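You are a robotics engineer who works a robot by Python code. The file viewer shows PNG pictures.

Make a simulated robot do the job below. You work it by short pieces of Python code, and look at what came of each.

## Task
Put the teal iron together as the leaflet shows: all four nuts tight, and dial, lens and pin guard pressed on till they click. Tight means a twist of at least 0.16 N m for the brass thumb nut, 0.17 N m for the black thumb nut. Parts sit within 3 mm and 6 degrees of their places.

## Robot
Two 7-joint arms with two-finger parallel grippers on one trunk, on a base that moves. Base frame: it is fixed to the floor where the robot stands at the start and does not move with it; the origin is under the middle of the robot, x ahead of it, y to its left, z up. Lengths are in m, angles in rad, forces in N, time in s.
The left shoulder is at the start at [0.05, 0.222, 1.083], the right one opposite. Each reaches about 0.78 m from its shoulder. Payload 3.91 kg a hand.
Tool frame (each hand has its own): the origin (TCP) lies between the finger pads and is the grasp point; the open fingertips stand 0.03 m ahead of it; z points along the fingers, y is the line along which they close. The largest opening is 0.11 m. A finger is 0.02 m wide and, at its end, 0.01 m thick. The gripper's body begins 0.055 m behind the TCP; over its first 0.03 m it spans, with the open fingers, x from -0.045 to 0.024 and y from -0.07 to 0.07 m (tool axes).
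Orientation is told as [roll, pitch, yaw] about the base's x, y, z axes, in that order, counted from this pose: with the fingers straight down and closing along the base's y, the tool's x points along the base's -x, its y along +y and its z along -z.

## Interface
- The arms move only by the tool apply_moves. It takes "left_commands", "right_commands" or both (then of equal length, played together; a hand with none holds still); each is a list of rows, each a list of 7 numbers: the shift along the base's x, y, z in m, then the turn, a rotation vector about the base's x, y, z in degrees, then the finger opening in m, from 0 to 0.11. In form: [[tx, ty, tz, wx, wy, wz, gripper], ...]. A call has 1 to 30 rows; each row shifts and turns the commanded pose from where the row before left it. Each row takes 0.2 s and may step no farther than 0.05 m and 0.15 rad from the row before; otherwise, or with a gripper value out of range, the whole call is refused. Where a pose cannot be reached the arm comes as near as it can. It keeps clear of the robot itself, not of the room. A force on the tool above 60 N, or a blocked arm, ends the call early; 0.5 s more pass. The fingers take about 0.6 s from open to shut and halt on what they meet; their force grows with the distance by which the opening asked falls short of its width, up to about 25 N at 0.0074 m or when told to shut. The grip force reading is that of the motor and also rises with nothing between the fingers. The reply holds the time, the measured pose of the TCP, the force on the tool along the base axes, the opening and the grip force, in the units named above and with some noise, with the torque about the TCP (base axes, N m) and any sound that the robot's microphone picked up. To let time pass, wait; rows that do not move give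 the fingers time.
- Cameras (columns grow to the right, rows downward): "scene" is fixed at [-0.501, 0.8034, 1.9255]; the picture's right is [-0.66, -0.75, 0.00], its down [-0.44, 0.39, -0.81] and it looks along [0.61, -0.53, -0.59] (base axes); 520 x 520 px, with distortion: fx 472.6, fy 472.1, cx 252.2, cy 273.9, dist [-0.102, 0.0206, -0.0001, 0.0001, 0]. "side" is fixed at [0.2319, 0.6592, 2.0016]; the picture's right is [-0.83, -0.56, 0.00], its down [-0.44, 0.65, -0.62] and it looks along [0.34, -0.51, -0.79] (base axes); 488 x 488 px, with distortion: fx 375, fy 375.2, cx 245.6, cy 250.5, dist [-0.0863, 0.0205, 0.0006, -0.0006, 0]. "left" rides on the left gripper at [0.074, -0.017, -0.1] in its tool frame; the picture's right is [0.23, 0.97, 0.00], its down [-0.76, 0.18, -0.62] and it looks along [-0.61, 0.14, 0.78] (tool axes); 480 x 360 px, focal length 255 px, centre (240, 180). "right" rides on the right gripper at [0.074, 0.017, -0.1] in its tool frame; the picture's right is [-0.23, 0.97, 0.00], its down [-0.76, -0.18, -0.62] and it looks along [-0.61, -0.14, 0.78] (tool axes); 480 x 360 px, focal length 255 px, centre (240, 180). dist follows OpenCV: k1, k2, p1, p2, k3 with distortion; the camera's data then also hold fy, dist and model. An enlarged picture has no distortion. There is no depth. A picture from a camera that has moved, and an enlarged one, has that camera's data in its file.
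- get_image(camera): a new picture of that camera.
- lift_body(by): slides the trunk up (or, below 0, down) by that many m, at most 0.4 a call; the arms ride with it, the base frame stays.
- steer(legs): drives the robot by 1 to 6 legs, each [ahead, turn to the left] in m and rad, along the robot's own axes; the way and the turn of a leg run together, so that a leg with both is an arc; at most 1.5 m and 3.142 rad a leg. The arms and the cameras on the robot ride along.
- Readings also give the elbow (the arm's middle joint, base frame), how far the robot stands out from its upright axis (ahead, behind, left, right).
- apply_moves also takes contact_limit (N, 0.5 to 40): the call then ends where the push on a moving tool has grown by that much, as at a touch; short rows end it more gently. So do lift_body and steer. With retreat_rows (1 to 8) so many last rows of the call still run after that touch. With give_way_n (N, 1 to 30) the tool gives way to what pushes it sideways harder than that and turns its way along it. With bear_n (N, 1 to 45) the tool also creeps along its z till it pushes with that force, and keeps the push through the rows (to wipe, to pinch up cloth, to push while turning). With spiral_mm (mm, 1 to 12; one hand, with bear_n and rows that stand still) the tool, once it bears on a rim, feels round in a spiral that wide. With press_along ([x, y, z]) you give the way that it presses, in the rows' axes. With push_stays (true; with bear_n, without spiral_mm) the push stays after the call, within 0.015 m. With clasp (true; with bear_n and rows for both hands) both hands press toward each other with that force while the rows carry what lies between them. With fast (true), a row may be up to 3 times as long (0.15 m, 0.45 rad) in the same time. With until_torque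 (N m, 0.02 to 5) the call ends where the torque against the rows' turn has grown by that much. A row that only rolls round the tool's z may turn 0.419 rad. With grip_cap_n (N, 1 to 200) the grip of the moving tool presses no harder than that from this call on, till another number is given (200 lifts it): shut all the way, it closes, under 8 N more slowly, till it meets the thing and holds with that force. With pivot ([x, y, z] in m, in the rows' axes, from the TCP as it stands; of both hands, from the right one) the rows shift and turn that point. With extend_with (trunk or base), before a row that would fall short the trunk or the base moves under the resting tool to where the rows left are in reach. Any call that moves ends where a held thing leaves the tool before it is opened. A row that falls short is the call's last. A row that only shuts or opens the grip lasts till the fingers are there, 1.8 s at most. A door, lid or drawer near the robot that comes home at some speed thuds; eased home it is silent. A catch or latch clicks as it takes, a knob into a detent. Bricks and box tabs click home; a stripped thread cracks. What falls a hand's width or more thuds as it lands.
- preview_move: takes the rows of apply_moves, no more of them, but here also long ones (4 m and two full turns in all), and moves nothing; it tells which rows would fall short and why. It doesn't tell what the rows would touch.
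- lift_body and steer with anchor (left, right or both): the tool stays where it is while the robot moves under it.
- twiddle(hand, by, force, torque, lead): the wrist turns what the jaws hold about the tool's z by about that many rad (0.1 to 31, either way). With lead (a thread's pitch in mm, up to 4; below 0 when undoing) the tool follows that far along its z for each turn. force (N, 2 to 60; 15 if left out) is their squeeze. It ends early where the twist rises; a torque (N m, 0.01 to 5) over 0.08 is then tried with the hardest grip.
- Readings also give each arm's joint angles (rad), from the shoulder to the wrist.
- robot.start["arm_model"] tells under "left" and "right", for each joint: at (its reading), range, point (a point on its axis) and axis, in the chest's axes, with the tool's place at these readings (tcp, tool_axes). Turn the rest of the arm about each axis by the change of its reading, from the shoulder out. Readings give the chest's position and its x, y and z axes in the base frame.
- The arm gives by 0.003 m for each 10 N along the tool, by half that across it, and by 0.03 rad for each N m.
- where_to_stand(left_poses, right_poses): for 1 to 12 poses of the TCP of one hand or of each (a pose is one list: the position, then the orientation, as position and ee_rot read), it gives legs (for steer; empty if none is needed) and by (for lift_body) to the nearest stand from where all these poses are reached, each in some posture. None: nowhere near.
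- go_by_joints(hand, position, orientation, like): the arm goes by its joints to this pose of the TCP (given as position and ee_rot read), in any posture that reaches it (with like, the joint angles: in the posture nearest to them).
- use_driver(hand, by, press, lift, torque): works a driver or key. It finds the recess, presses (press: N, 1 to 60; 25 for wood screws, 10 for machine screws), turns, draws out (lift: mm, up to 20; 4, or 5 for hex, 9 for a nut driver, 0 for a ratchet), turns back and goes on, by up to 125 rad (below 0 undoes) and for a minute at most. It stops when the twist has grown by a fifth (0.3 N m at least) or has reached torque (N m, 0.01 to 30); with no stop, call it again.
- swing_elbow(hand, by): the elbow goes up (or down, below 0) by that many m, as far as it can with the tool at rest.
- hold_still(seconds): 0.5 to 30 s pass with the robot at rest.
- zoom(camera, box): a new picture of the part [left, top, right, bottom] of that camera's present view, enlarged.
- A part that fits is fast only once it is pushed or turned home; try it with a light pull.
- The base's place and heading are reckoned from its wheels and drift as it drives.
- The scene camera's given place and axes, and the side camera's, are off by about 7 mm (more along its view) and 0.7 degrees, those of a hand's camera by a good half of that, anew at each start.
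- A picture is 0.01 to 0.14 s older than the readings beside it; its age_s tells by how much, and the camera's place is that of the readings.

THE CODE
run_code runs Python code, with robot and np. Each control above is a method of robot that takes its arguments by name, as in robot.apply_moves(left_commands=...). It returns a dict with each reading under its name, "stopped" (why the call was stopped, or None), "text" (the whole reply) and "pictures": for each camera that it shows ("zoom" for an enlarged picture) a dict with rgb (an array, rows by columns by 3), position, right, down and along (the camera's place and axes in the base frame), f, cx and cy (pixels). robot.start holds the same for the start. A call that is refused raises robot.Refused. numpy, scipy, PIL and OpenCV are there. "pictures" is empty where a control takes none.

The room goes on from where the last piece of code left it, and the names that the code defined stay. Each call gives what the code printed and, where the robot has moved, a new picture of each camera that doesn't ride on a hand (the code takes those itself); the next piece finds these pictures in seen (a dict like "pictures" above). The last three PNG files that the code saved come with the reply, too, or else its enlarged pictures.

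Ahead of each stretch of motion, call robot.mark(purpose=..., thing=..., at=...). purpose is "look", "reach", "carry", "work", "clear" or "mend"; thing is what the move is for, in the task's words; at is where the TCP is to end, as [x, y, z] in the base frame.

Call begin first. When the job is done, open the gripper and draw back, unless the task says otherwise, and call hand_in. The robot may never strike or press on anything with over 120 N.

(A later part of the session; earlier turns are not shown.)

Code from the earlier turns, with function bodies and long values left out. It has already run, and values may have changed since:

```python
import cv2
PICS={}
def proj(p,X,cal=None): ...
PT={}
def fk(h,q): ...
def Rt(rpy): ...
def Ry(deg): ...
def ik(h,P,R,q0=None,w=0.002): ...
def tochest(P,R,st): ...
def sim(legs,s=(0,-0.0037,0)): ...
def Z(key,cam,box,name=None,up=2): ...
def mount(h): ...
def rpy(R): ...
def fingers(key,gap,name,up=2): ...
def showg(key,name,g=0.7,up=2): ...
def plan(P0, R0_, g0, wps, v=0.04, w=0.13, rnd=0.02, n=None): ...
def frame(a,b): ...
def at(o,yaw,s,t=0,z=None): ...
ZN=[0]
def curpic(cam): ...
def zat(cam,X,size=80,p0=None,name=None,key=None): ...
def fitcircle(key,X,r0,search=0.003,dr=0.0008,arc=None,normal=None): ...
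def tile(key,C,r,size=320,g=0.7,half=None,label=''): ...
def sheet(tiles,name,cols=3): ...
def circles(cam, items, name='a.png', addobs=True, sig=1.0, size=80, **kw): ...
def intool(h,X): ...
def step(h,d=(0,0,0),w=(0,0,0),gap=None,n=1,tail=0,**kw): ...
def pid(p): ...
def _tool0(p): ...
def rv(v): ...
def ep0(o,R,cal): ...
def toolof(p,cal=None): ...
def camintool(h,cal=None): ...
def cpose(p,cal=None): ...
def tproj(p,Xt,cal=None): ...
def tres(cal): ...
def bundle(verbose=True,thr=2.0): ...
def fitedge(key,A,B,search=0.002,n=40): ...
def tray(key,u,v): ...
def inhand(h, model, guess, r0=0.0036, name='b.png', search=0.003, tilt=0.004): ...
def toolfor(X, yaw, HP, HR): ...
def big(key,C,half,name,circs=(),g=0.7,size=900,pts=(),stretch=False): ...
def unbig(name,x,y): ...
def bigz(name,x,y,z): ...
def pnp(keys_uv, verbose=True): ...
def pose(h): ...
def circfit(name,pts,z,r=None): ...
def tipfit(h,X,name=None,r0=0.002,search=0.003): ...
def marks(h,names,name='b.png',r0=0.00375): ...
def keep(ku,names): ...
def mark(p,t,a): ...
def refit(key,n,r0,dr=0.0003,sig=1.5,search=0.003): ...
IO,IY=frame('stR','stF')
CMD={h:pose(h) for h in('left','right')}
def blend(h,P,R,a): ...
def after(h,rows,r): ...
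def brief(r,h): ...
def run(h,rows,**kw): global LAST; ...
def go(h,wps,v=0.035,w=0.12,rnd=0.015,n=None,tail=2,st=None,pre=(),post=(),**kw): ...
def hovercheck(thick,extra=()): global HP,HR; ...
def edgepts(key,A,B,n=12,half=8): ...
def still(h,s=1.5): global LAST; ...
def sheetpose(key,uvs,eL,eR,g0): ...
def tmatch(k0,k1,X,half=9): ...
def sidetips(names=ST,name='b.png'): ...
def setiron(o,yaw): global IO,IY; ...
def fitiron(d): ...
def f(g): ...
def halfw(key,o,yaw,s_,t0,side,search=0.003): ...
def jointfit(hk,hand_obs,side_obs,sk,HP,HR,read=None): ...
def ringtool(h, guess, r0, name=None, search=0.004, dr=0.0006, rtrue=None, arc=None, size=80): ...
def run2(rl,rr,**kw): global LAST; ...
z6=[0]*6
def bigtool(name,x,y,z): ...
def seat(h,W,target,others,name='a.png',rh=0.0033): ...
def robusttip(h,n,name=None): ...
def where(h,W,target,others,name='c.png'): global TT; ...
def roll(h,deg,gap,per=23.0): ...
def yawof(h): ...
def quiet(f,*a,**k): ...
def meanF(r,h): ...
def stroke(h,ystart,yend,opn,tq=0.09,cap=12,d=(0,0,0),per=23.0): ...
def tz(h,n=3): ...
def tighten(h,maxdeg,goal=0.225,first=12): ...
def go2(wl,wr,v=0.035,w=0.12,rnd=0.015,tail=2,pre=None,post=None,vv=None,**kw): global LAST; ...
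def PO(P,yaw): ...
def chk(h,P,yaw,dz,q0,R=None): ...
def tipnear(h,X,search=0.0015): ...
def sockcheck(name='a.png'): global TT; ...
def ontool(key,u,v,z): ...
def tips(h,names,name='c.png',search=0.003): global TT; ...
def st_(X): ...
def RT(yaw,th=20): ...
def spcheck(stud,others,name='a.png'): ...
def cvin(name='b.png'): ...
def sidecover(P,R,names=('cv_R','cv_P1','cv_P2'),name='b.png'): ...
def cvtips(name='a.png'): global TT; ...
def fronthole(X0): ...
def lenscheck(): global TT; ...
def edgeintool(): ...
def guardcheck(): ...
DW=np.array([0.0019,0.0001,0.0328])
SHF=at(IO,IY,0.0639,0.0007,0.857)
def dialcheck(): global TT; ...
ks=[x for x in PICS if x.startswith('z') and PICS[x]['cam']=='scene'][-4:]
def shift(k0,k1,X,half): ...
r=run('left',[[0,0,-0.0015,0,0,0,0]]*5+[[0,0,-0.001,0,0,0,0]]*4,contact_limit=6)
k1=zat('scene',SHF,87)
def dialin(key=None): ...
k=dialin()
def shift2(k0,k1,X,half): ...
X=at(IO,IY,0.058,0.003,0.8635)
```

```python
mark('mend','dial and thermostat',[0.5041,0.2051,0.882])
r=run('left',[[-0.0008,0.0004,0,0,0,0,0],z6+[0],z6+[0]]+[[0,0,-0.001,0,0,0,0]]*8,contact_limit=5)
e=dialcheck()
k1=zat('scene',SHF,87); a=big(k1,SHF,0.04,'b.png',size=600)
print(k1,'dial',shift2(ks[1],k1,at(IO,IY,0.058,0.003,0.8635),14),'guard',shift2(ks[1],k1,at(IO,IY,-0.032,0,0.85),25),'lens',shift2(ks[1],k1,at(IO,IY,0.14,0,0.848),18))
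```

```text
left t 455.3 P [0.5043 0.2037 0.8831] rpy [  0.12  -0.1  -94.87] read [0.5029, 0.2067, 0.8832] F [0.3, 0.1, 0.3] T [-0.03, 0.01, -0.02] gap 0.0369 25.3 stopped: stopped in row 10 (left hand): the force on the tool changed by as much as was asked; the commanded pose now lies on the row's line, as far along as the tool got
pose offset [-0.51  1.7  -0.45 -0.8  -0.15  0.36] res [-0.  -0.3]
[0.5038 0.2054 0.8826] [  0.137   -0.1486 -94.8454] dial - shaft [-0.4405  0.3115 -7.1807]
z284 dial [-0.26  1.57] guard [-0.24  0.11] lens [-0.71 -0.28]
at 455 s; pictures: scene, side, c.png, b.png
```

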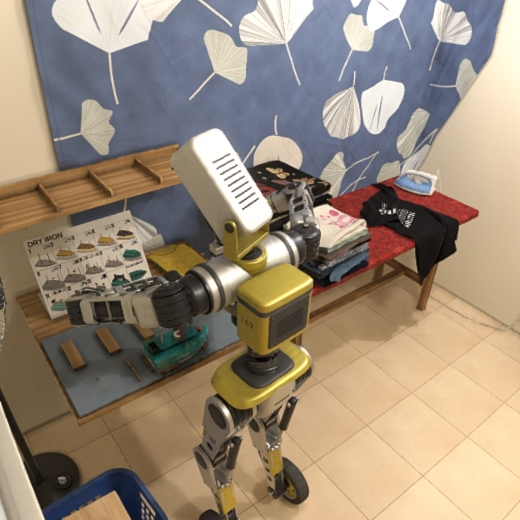

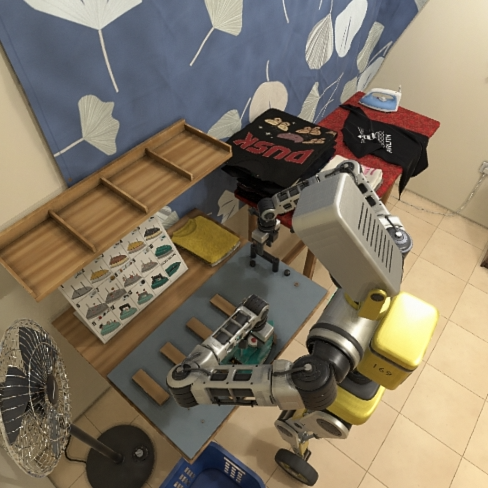

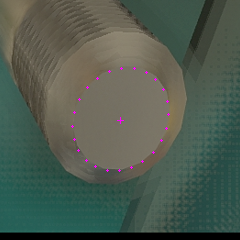

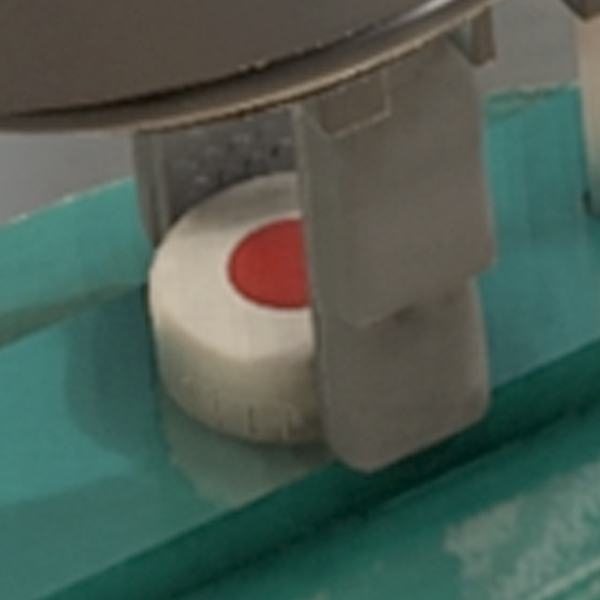

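```python
m=circles('right',[('h_far',None,0.0122,{'size':110}),('h_near',None,0.0122)],'a.png',addobs=False,dr=0.001,search=0.004)
Pp,Rp_=toolof(PICS['z%d'%ZN[0]]); print(Pp)
d=m['h_far']-m['h_near']; print(np.linalg.norm(d[:2]),np.degrees(np.arctan2(d[1],d[0])))
k=zat('side',[0.667,-0.126,0.83],81,key='sH'); showg('sH','b.png',0.6)
k=zat('right',[0.667,-0.126,0.85],260,key='rH'); showg('rH','c.png',0.6)
```

```text
h_far [ 0.7201 -0.13    0.8555] d mm [-2.38  2.3 ] dia 25.83 score 6.7 z285
h_near [ 0.6109 -0.1188  0.856 ] d mm [-1.91  1.98] dia 25.23 score 6.9 z286
[ 0.6669 -0.1252  0.9037]
0.10981558766319649 -5.873657383119124
at 455 s; pictures: a.png, b.png, c.png
```

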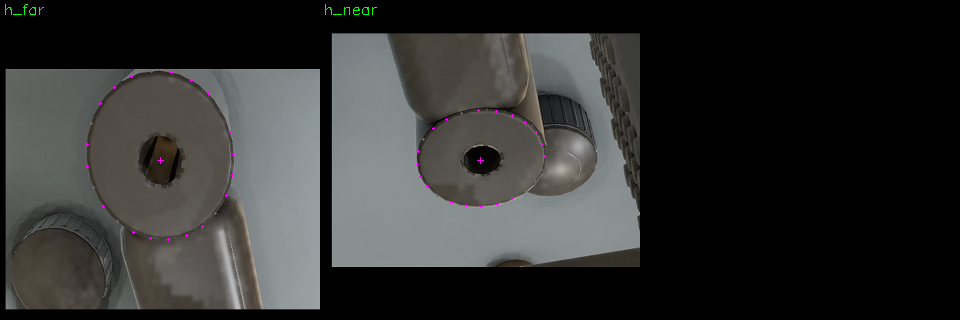

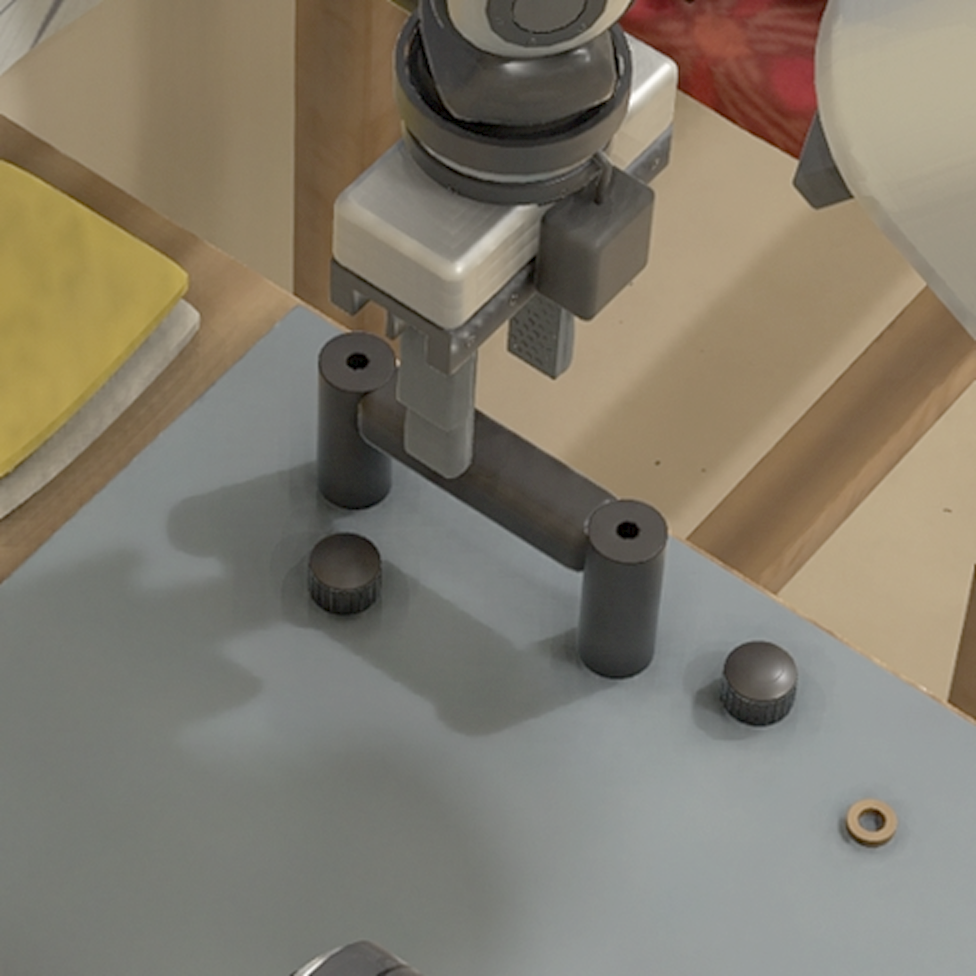

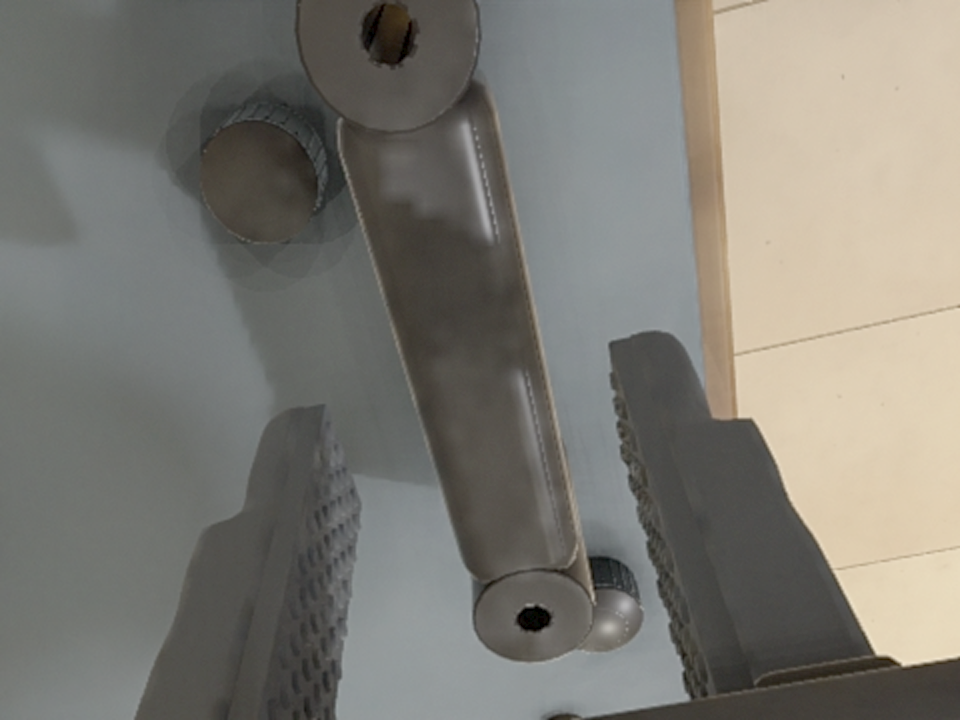

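```python
HYm=np.degrees(np.arctan2(d[1],d[0])); Hm=(m['h_far']+m['h_near'])/2; Gh=np.array([Hm[0],Hm[1],0.8645])
CMD['right']=(np.array([Pp[0],Pp[1],0.9035]),CMD['right'][1])
Pl=CMD['left'][0]
mark('reach','handle (right hand); left hand lets go of the dial and draws back',Gh)
r=go2([(Pl+[0,0,0.04],None,0.05),(Pl+[0.002,0.003,0.093],None,0.05),([0.50,0.36,0.98],Ry(-62),0.05),([0.49,0.475,0.965],Ry(-38),0.05)],
      [(Gh+[0,0,0.02],Ry(180+HYm),0.042),(Gh,Ry(180+HYm),0.042)],v=0.036,w=0.13,vv={'right':0.008},pre={'left':[z6+[0.05]]},post={'right':[z6+[0.042],z6+[0.032]]+[z6+[0.0]]*4},grip_cap_n=200)
PICS['R73']=curpic('right'); showg('R73','a.png'); PICS['L73']=curpic('left'); showg('L73','b.png')
k=zat('side',[0.505,0.22,0.83],81,key='sI5'); showg('sI5','c.png',0.7)
for n in ('stF','stR'): C_,r_,s=fitcircle('sI5',PT[n],0.0021,search=0.002,dr=0.0001); print(n,st_(C_))
C_,r_,s=fitcircle('sI5',at(IO,IY,0.064,0.0005,0.8635),0.009,search=0.003,dr=0.0003); print('dial',st_(C_),r_)
```

```text
rows 16
left t 458.6 P [0.4908 0.4774 0.9627] rpy [ -0.01  -0.12 -38.16] read [0.4882, 0.4785, 0.9629] F [-0.2, -0.2, 0.4] T [0.04, -0.01, 0.0] gap 0.0497 0.1 stopped: None
   true-cmd mm [ 0.8  2.4 -2.3] [-0.09 -0.09 -0.16]
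right t 458.6 P [ 0.6678 -0.1261  0.8652] rpy [ -0.17   0.16 173.83] read [0.6689, -0.1266, 0.866] F [0.3, 0.5, -0.6] T [0.03, 0.07, -0.05] gap 0.0242 25.2 stopped: None
   true-cmd mm [ 2.3 -1.7  0.7] [ 0.15 -0.18 -0.29]
stF [110.49  -0.37]
stR [ 0.29 -0.06]
dial [63.76  0.11] 0.00891273317733178
at 459 s; pictures: scene, side, a.png, b.png, c.png
```

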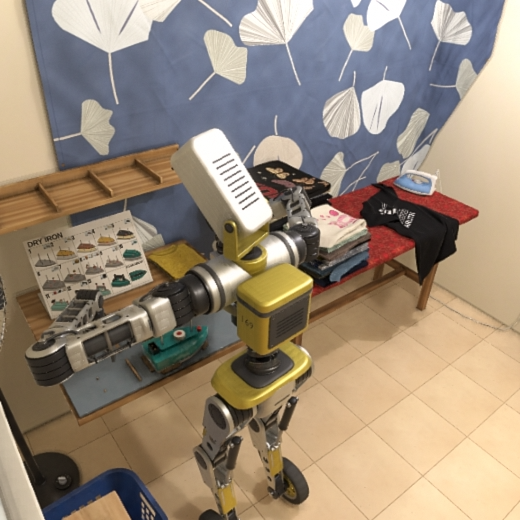

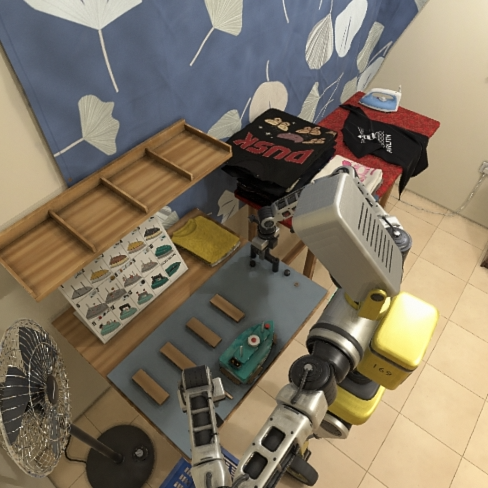

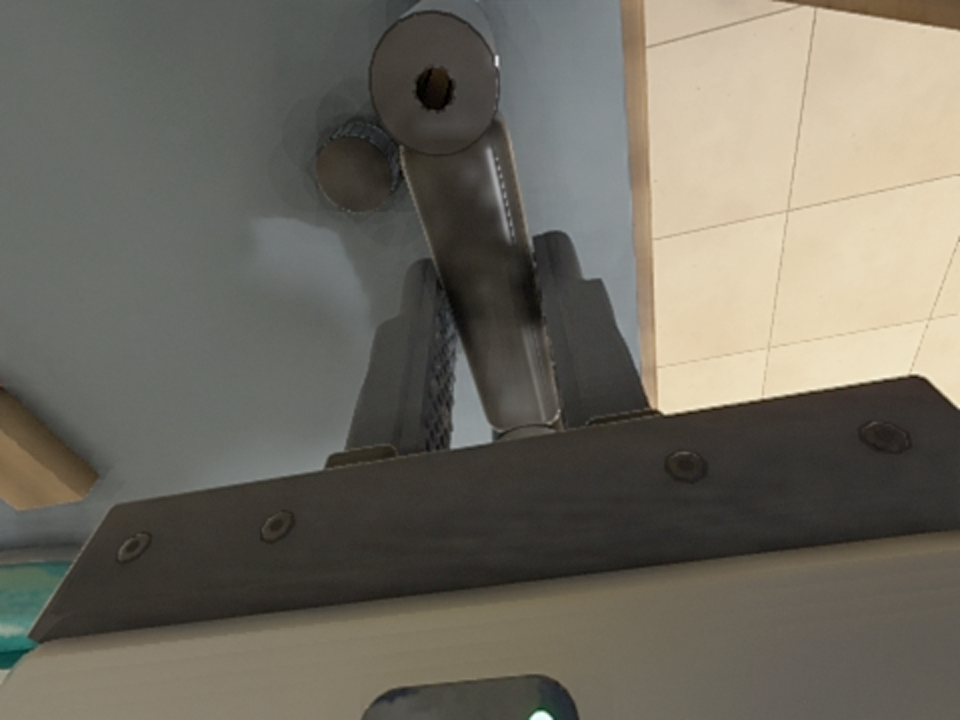

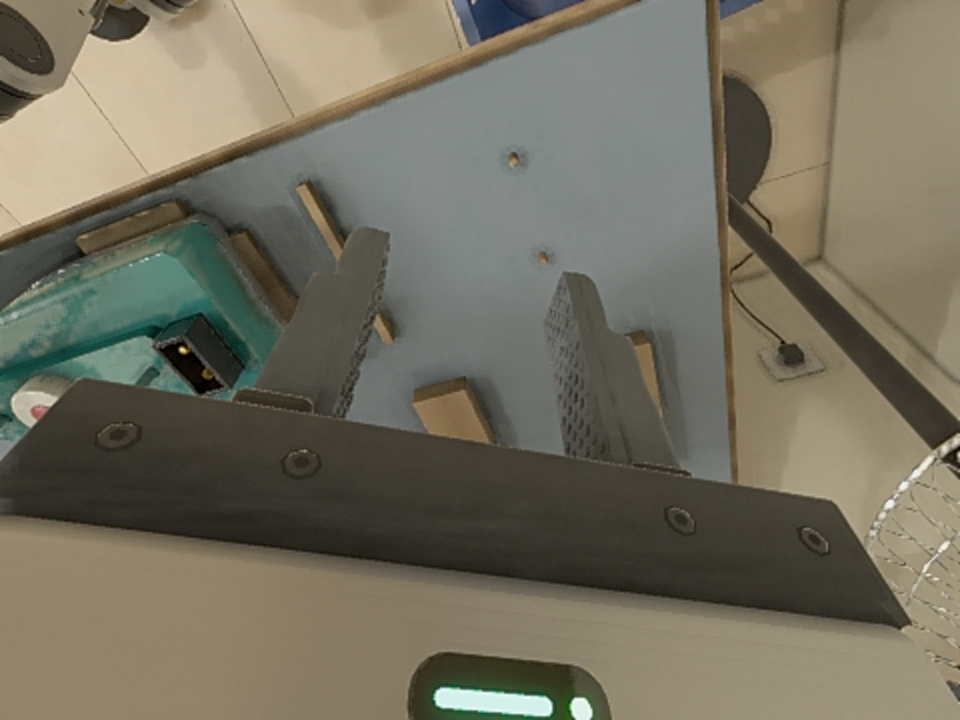

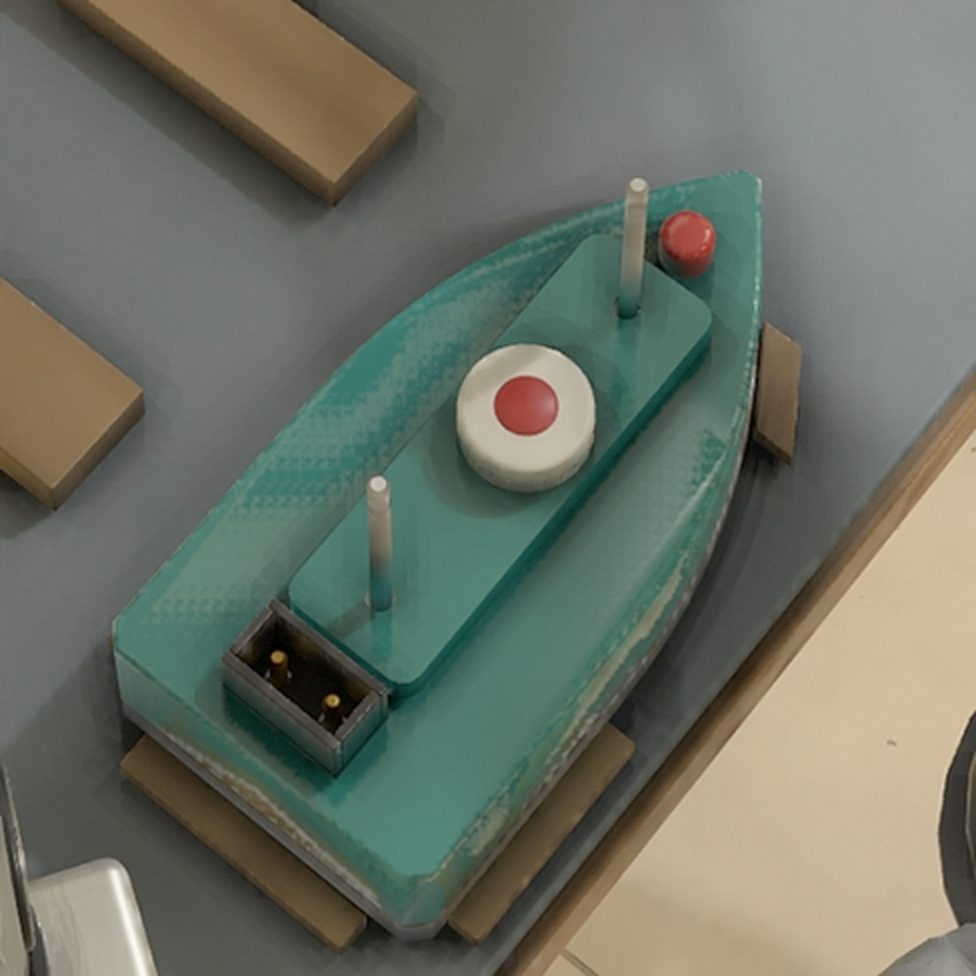

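```python
P,R=pose('right'); X=P+R@[0.055,0,0.01]; X[2]=0.8555
k=zat('right',X,110,key='rHf'); P,R=toolof(PICS[k]); a0=np.degrees(np.arctan2(R[1,0],R[0,0]))
C,r_,s=fitcircle(k,X,0.0128,search=0.004,dr=0.0005); Ci,ri,si=fitcircle(k,C,0.0038,search=0.0006,dr=0.0004); print(C,r_,Ci,ri,(C-P)@R*1000)
big(k,C,0.02,'a.png',[(C,r_),(Ci,ri),([C[0],C[1],0.792],r_)],size=700)
HF_=(C-P)@R
# near post: only its near arc shows
X2=P+R@(HF_-[0.110,0,0]); k=zat('right',X2+R@[0.01,0,0],80,key='rHn'); C2,r2,s=fitcircle(k,X2,r_,search=0.002,dr=0.00005,arc=(a0-50,a0+50)); print('near',(C2-P)@R*1000,s)
big(k,C2+R@[0.01,0,0],0.02,'b.png',[(C2,r2)],size=500)
k=zat('side',[0.667,-0.126,0.83],81,key='sH2'); tl=[]; hs=[]
for X in (P+R@HF_,X2):
    Cs,rs,s=fitcircle(k,X,0.0128,search=0.004,dr=0.0004); hs.append(Cs); tl.append(tile(k,Cs,rs)); print(Cs,rs,s)
sheet(tl,'c.png',2); d=hs[0]-hs[1]; print(np.linalg.norm(d),np.degrees(np.arctan2(d[1],d[0])),a0)
```

```text
[ 0.7219 -0.1316  0.8555] 0.012911264194044555 [ 0.7219 -0.1316  0.8555] 0.0037686936197841667 [54.3951 -0.3215  9.8957]
near [-56.5478   0.1743   9.8915] 6.605887832317584
[ 0.7227 -0.1312  0.8555] 0.012300000000000002 3.921686272734252
[ 0.6125 -0.1213  0.8552] 0.012646697132774906 5.980093825325092
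0.11067475329865126 -5.149058279494425 -6.168087511681293
at 459 s; pictures: a.png, b.png, c.png
```

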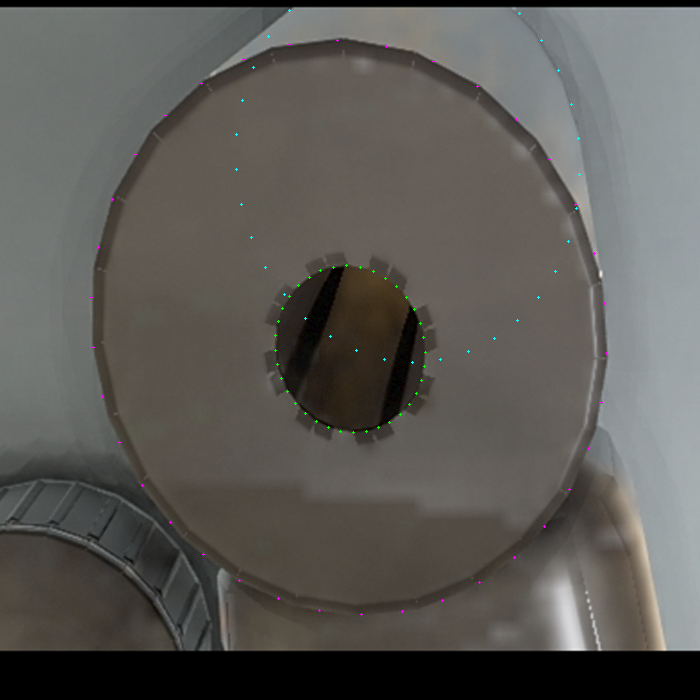

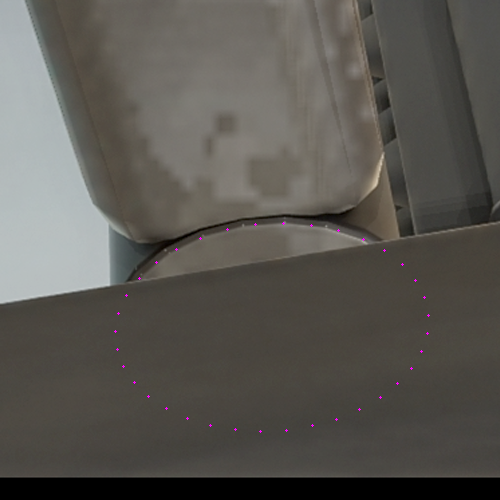

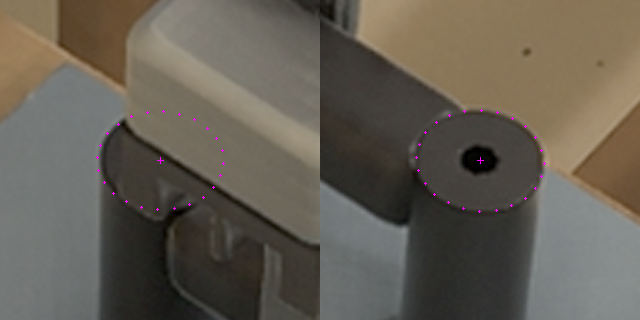

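```python
HN_=np.array([HF_[0]-0.110,0.0002,HF_[2]]); HB=0.0734; P,R=toolof(PICS['rHf'])
d=R@(HF_-HN_); yh=np.degrees(np.arctan2(d[1],d[0])); Rh=rv([0,0,np.radians(IY-0.15-yh)])@R
mid=(HF_+HN_)/2; mid[2]=HB
Th=(PT['stF']+PT['stR'])/2+[-0.0012,-0.0004,0.004]-Rh@mid; print(Th,rpy(Rh))
Pr=CMD['right'][0]
mark('carry','handle',Th-[0,0,0.078])
r=go('right',[(Pr+[0,0,0.07],None,0),([0.59,0.04,1.012],rv([0,0,np.radians(-45)])@R,0),(Th+[0.002,-0.004,0.016],Rh,0),(Th+[0,0,0.003],None,0)],v=0.03,w=0.12,rnd=0.01,tail=0,post=[[0,0,-0.0015,0,0,0,0]]*2+[z6+[0]]*3)
def hcheck():
    P,R=pose('right'); X=P+R@HF_; k=zat('right',X,110); P,R=toolof(PICS[k]); C,r_,s=fitcircle(k,X,0.00377,search=0.002,dr=0.0001); print('front post in hand',((C-P)@R-HF_)*1000); tl=[tile(k,C,r_)]
    X=P+R@HN_; k=zat('side',X,81); Cs,rs,s=fitcircle(k,X,0.0128,search=0.004,dr=0.0003); Ci,ri,si=fitcircle(k,Cs,0.0038,search=0.001,dr=0.0003); tl.append(tile(k,Cs,rs)); print('rear post',st_(Cs),st_(Ci),'z',X[2],'by hand',st_(X),'front by hand',st_(P+R@HF_))
    sheet(tl,'a.png',2)
    mid_=(PT['stF']+PT['stR'])/2; k=zat('scene',mid_,87); big(k,mid_,0.085,'b.png',[(P+R@[*HN_[:2],HB],0.0128),(P+R@[*HF_[:2],HB],0.0128),(PT['stR'],0.003),(PT['stF'],0.003)],size=900)
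    return P,R,k
P,R,k=hcheck()
PICS['R74']=curpic('right'); showg('R74','c.png')
```

```text
[0.5032 0.215  1.0007] [-0.1669  0.1646 84.0331]
right t 463.3 P [0.5055 0.214  0.9996] rpy [ 0.14  0.31 84.3 ] read [0.5058, 0.2143, 1.0006] F [0.0, -0.3, -1.9] T [-0.01, -0.02, 0.0] gap 0.0242 25.0 stopped: None
   true-cmd mm [ 2.3 -1.  -1.1] [-0.11  0.32  0.27]
front post in hand [-0.0445  0.0064 -0.0002]
rear post [0.23 2.35] [1.03 2.52] z 0.9893710957442506 by hand [1.16 0.86] front by hand [111.16   1.09]
at 463 s; pictures: scene, side, a.png, b.png, c.png
```

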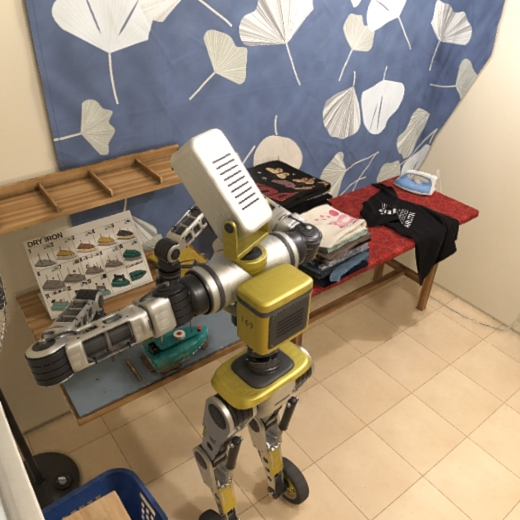

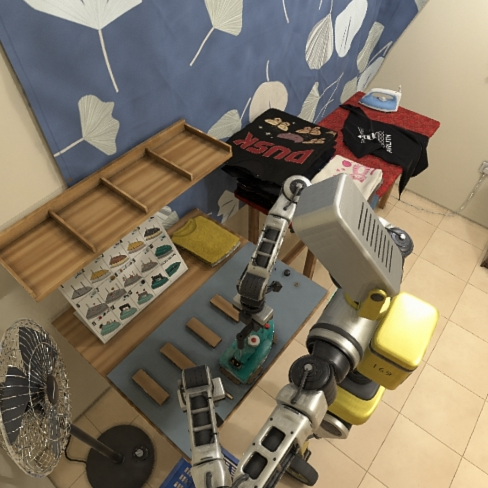

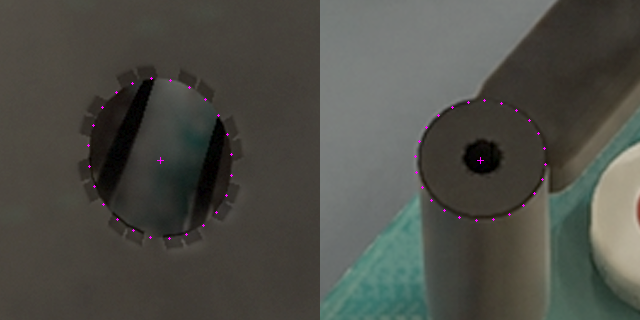

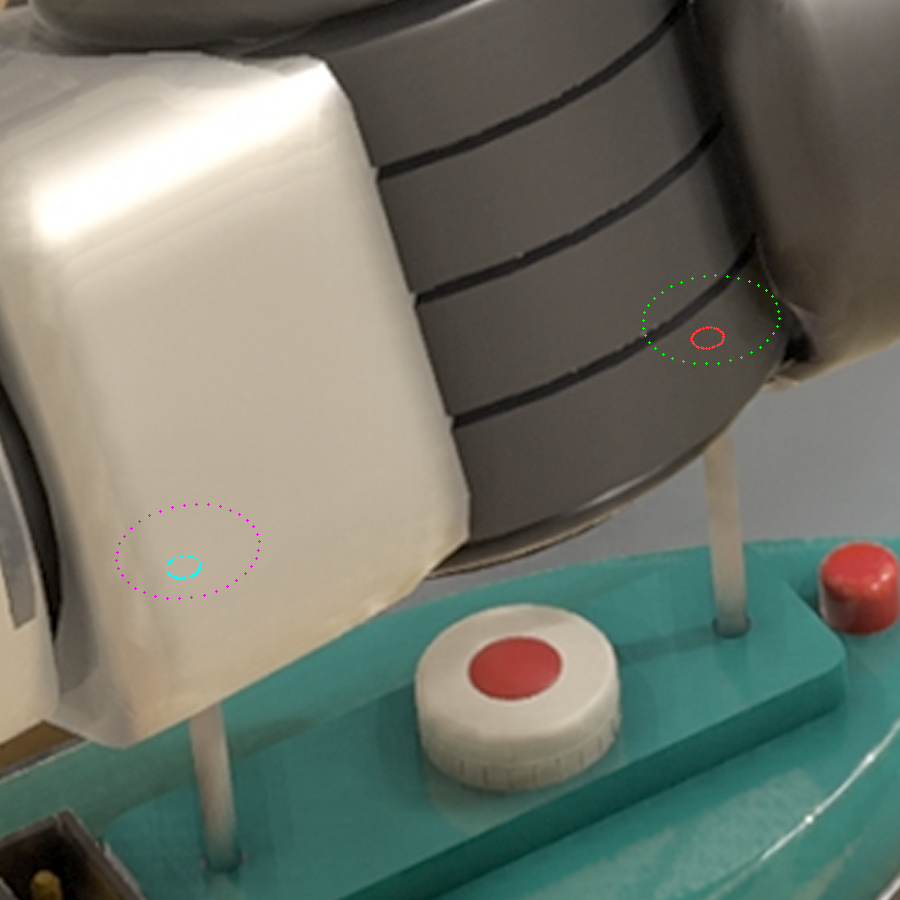

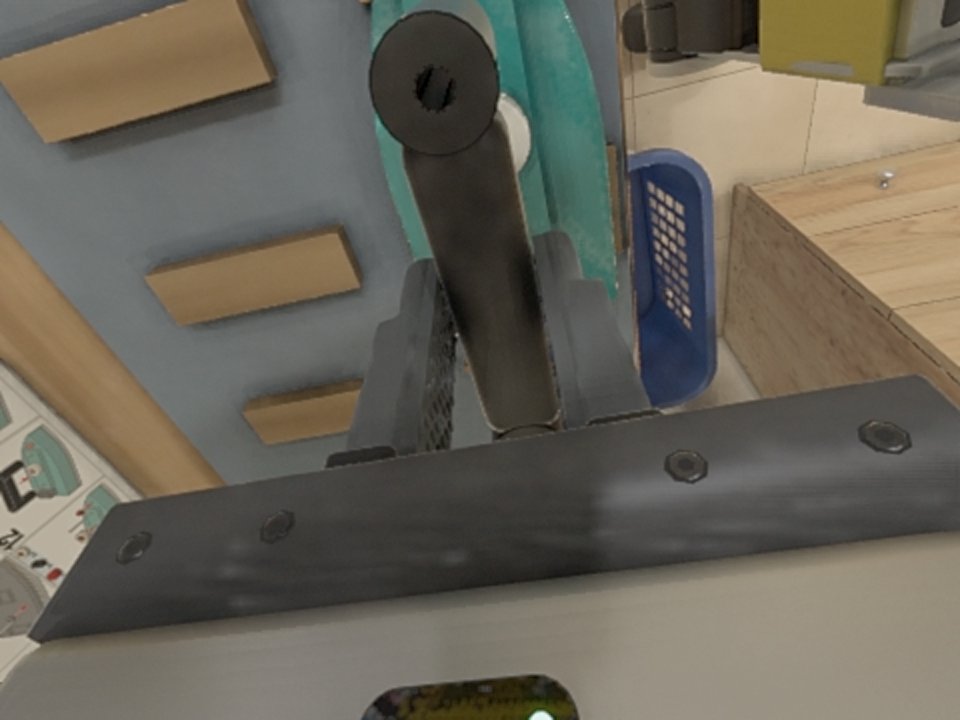

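```python
def hfoot(name='a.png'):
    P,R=pose('right'); Xt=P+R@HN_; Xb=P+R@[*HN_[:2],HB]; k=zat('side',Xb,81)
    Ci,ri,si=fitcircle(k,Xt+[0.0012,0,0],0.0038,search=0.003,dr=0.0002); off=Ci-Xt; o,_=cpose(PICS[k]); a0=np.degrees(np.arctan2(*(o-Xb)[1::-1]))
    Cb,rb,s=fitcircle(k,Xb+off,0.0128,search=0.0015,dr=0.0001,arc=(a0-85,a0+85))
    Fb=P+R@[*HF_[:2],HB]+off
    print('top',st_(Ci),'foot pred',st_(Xb+off),'foot seen',st_(Cb),'front foot pred',st_(Fb),'z',Xb[2])
    big(k,Xb+[0,0,0.01],0.045,name,[(Ci,ri),(Cb,rb),(PT['stR']+[0,-0.0003,0],0.003),(at(IO,IY,0.0003,0,0.849),0.003)],size=800,stretch=True)
    return Xb+off,Fb
Rb,Fb=hfoot()
```

```text
top [1.03 2.37] foot pred [1.37 2.21] foot seen [1.03 1.81] front foot pred [111.37   2.44] z 0.9258678600676037
at 463 s; pictures: a.png
```

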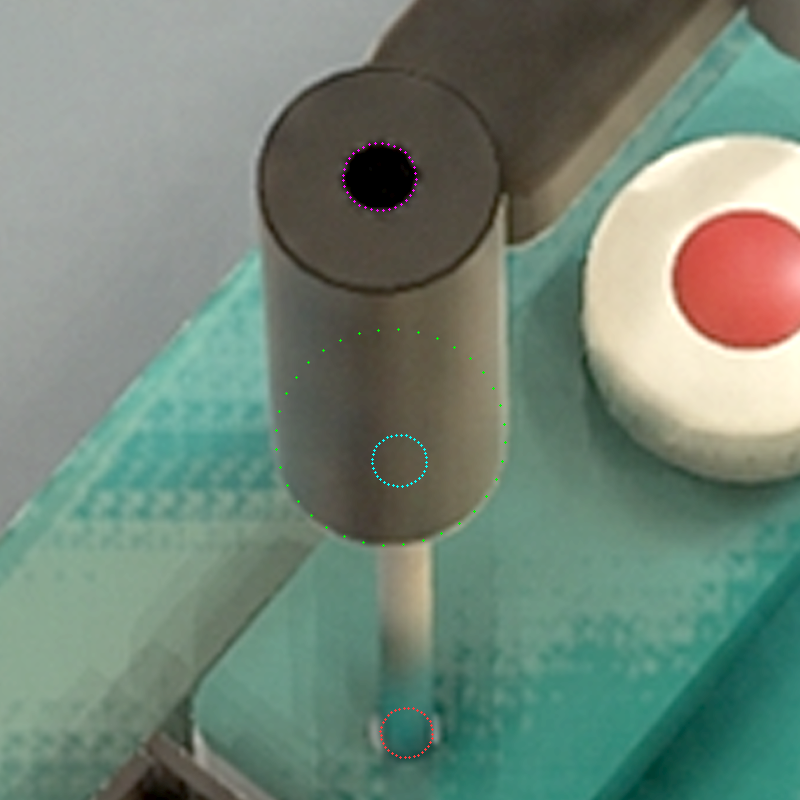

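```python
r=run('right',[[-0.0012,0.0004,0,0.05,-0.15,-0.13,0]]*2+[z6+[0]]*3)
Rb,Fb=hfoot()
```

```text
right t 464.4 P [0.504  0.2147 1.0012] rpy [-0.7   0.15 83.74] read [0.504, 0.2144, 1.0009] F [0.5, -0.1, -1.4] T [-0.01, 0.02, -0.01] gap 0.0242 25.2 stopped: None
   true-cmd mm [ 2.6 -0.9  0.8] [-0.12 -0.31 -0.1 ]
top [0.8  0.91] foot pred [0.98 1.68] foot seen [0.66 1.17] front foot pred [110.98   0.84] z 0.9276733618919784
at 464 s; pictures: scene, side, a.png
```

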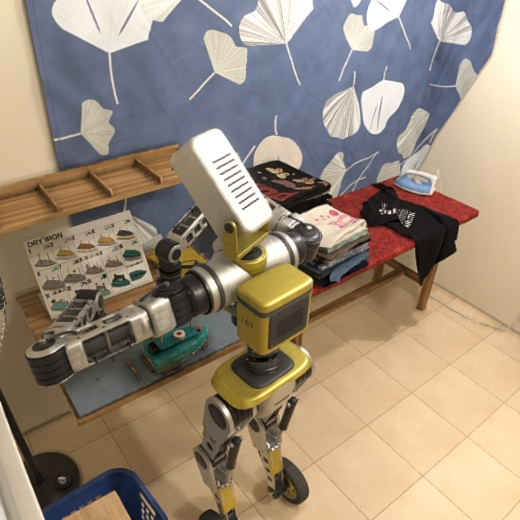

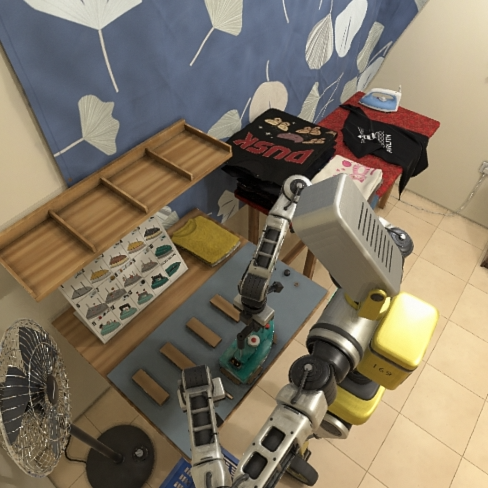

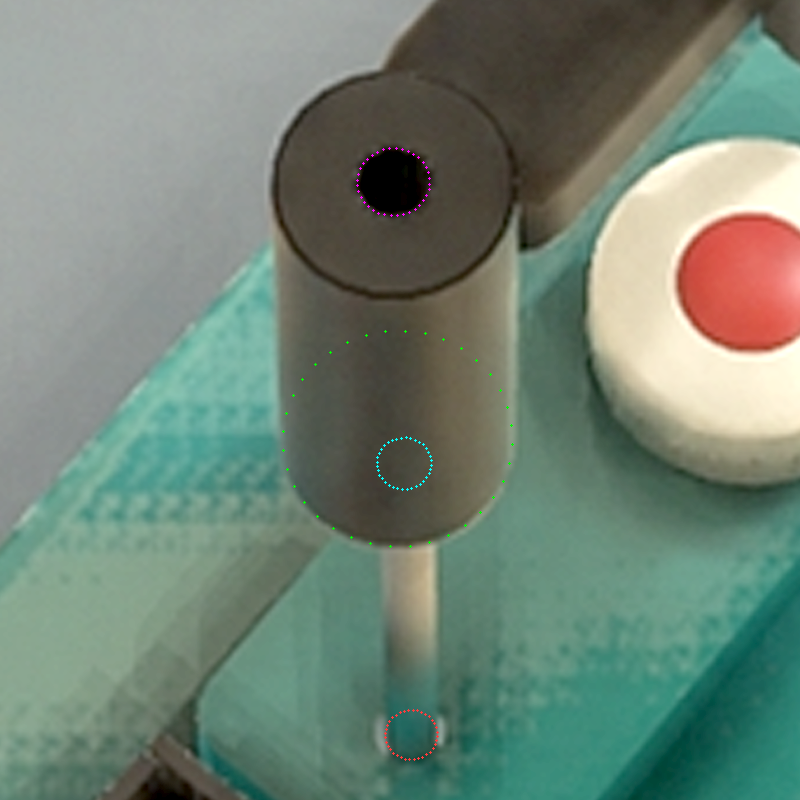

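```python
r=run('right',[[-0.0009,0.0005,-0.001,0,0.25,0.1,0],z6+[0],z6+[0]]+[[0,0,-0.002,0,0,0,0]]*4+[[0,0,-0.004,0,0,0,0]]*2+[z6+[0]]*2,contact_limit=3)
Rb,Fb=hfoot()
P,R=pose('right'); X=P+R@HF_; k=zat('right',X,110); P,R=toolof(PICS[k]); C,r_,s=fitcircle(k,X,0.00377,search=0.002,dr=0.0001); print('front post in hand',((C-P)@R-HF_)*1000)
```

```text
right t 466.8 P [0.5021 0.2158 0.9832] rpy [-0.67  0.28 83.73] read [0.5034, 0.2157, 0.9833] F [-0.5, -0.1, -1.6] T [0.05, -0.01, 0.01] gap 0.0242 24.9 stopped: None
   true-cmd mm [ 1.  -0.1 -0.5] [-0.21 -0.44 -0.18]
top [ 0.63 -0.48] foot pred [0.95 0.25] foot seen [0.35 0.12] front foot pred [110.94  -0.61] z 0.9094889383690636
front post in hand [-0.0473  0.0024 -0.0003]
at 467 s; pictures: scene, side, a.png
```

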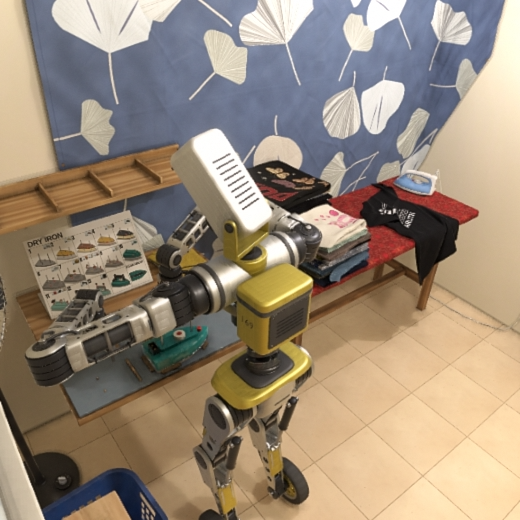

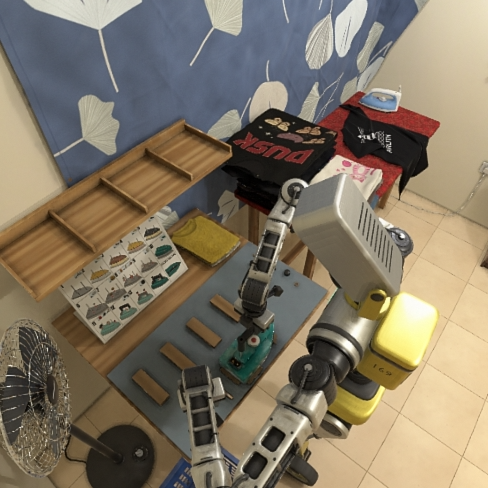

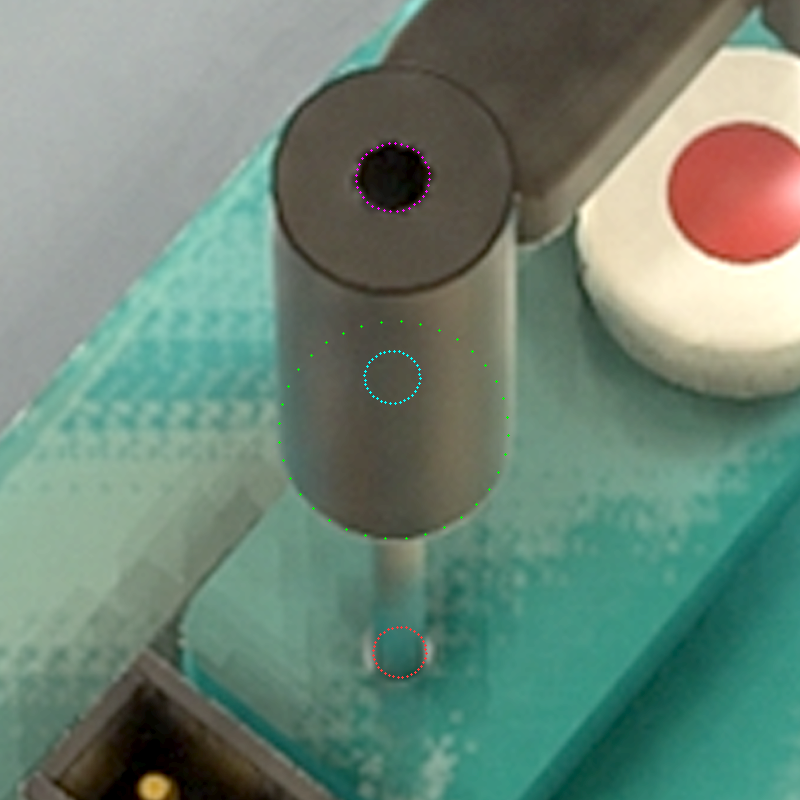

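```python
r=run('right',[[0.0002,0,-0.005,0,0.12,0.05,0]]*2+[[0,0,-0.005,0,0,0,0]]*9+[[0,0,-0.002,0,0,0,0]]*5,contact_limit=5)
Rb,Fb=hfoot()
PICS['R75']=curpic('right'); showg('R75','b.png')
```

```text
right t 470.6 P [0.502  0.2172 0.9237] rpy [-0.05  0.27 83.9 ] read [0.5042, 0.2162, 0.924] F [0.8, 0.1, 0.6] T [-0.01, -0.06, 0.05] gap 0.0242 25.0 stopped: stopped in row 16 (right hand): the force on the tool changed by as much as was asked; the commanded pose now lies on the row's line, as far along as the tool got
top [1.86 1.27] foot pred [2.17 1.32] foot seen [3.36 1.55] front foot pred [112.17   0.77] z 0.8499962511386652
at 471 s; pictures: scene, side, a.png, b.png
```

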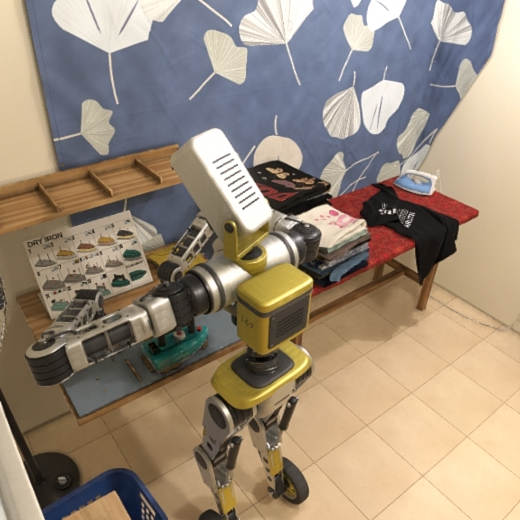

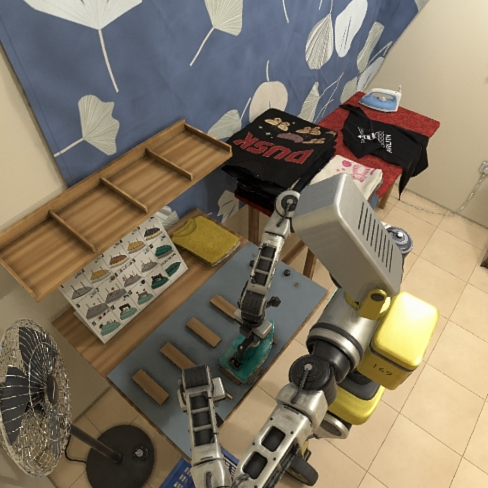

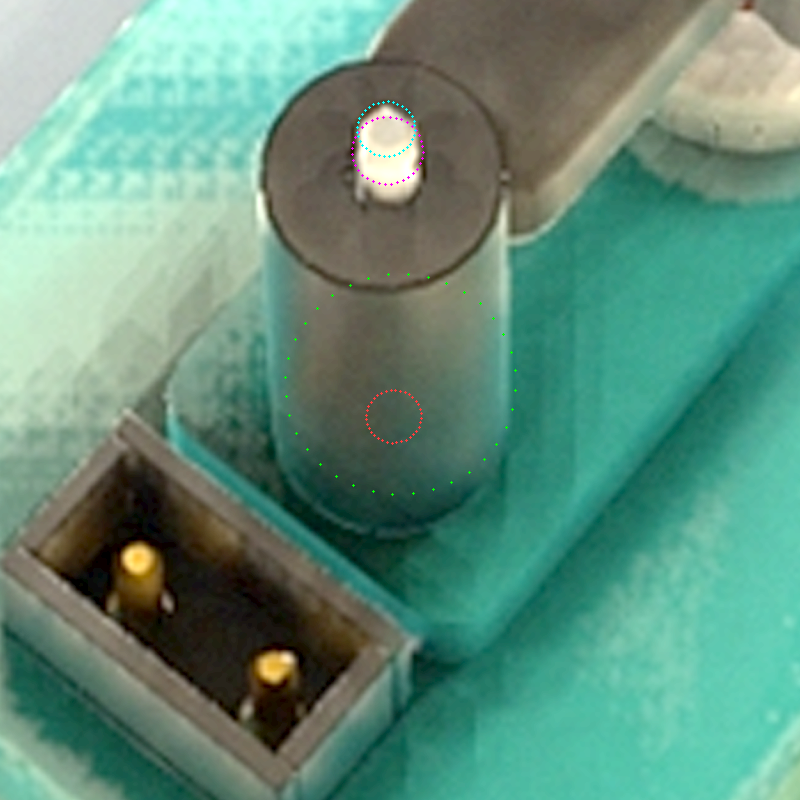

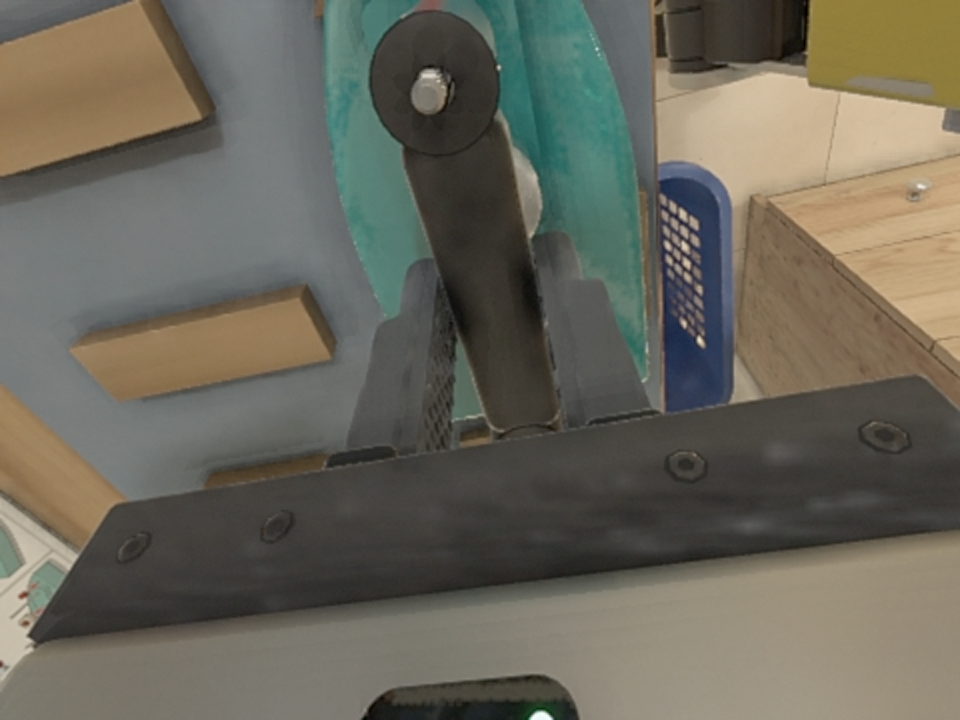

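```python
k=zat('side',[0.635,-0.11,0.80],81,key='sN'); NB={}
for n,X in(('A',[0.565,-0.128,0.806]),('B',[0.702,-0.094,0.806])):
    C,r_,s=fitcircle('sN',X,0.0115,search=0.006,dr=0.0006); NB[n]=C; print(n,C,r_,s)
sheet([tile('sN',NB[n],0.0115) for n in NB],'c.png',2)
Pr=CMD['right'][0]; Hn=np.array([NB['A'][0],NB['A'][1],0.858])
mark('reach','black thumb nut',[Hn[0],Hn[1],0.825])
r=go('right',[(Pr+[0,0,0.03],None,0.038),(Pr+[0.012,-0.01,0.056],None,0.038),([0.55,0.05,0.965],Ry(110),0.036),(Hn+[0,0.02,0.04],Ry(138),0.036),(Hn,Ry(140),0.036)],v=0.038,w=0.13,rnd=0.01,pre=[z6+[0.038]])
PICS['R76']=curpic('right'); showg('R76','a.png')
k=zat('right',NB['A'],90,key='rN'); P,R=toolof(PICS[k]); a0=np.degrees(np.arctan2(R[1,0],R[0,0]))
Cb,rb,s=fitcircle(k,[*NB['A'][:2],0.792],0.0115,search=0.004,dr=0.0006,arc=(a0-85,a0+85)); print(Cb,rb,s)
big(k,NB['A']-[0,0,0.005],0.022,'b.png',[(Cb,rb),(Cb+[0,0,0.014],rb)],size=700,stretch=True)
```

```text
A [ 0.5646 -0.1296  0.806 ] 0.011756102434580577 7.442102121728796
B [ 0.7004 -0.0929  0.806 ] 0.012199999999999999 6.8063225962576155
right t 474.3 P [ 0.5627 -0.1304  0.8583] rpy [ -0.09   0.01 140.01] read [0.5632, -0.1314, 0.8581] F [-0.4, 1.2, 0.4] T [0.04, -0.01, -0.01] gap 0.0353 0.1 stopped: None
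   true-cmd mm [-1.9 -0.8  0.3] [ 0.06 -0.07  0.01]
[ 0.563  -0.1292  0.792 ] 0.011374855719387886 4.901775338543464
at 474 s; pictures: scene, side, c.png, a.png, b.png
```

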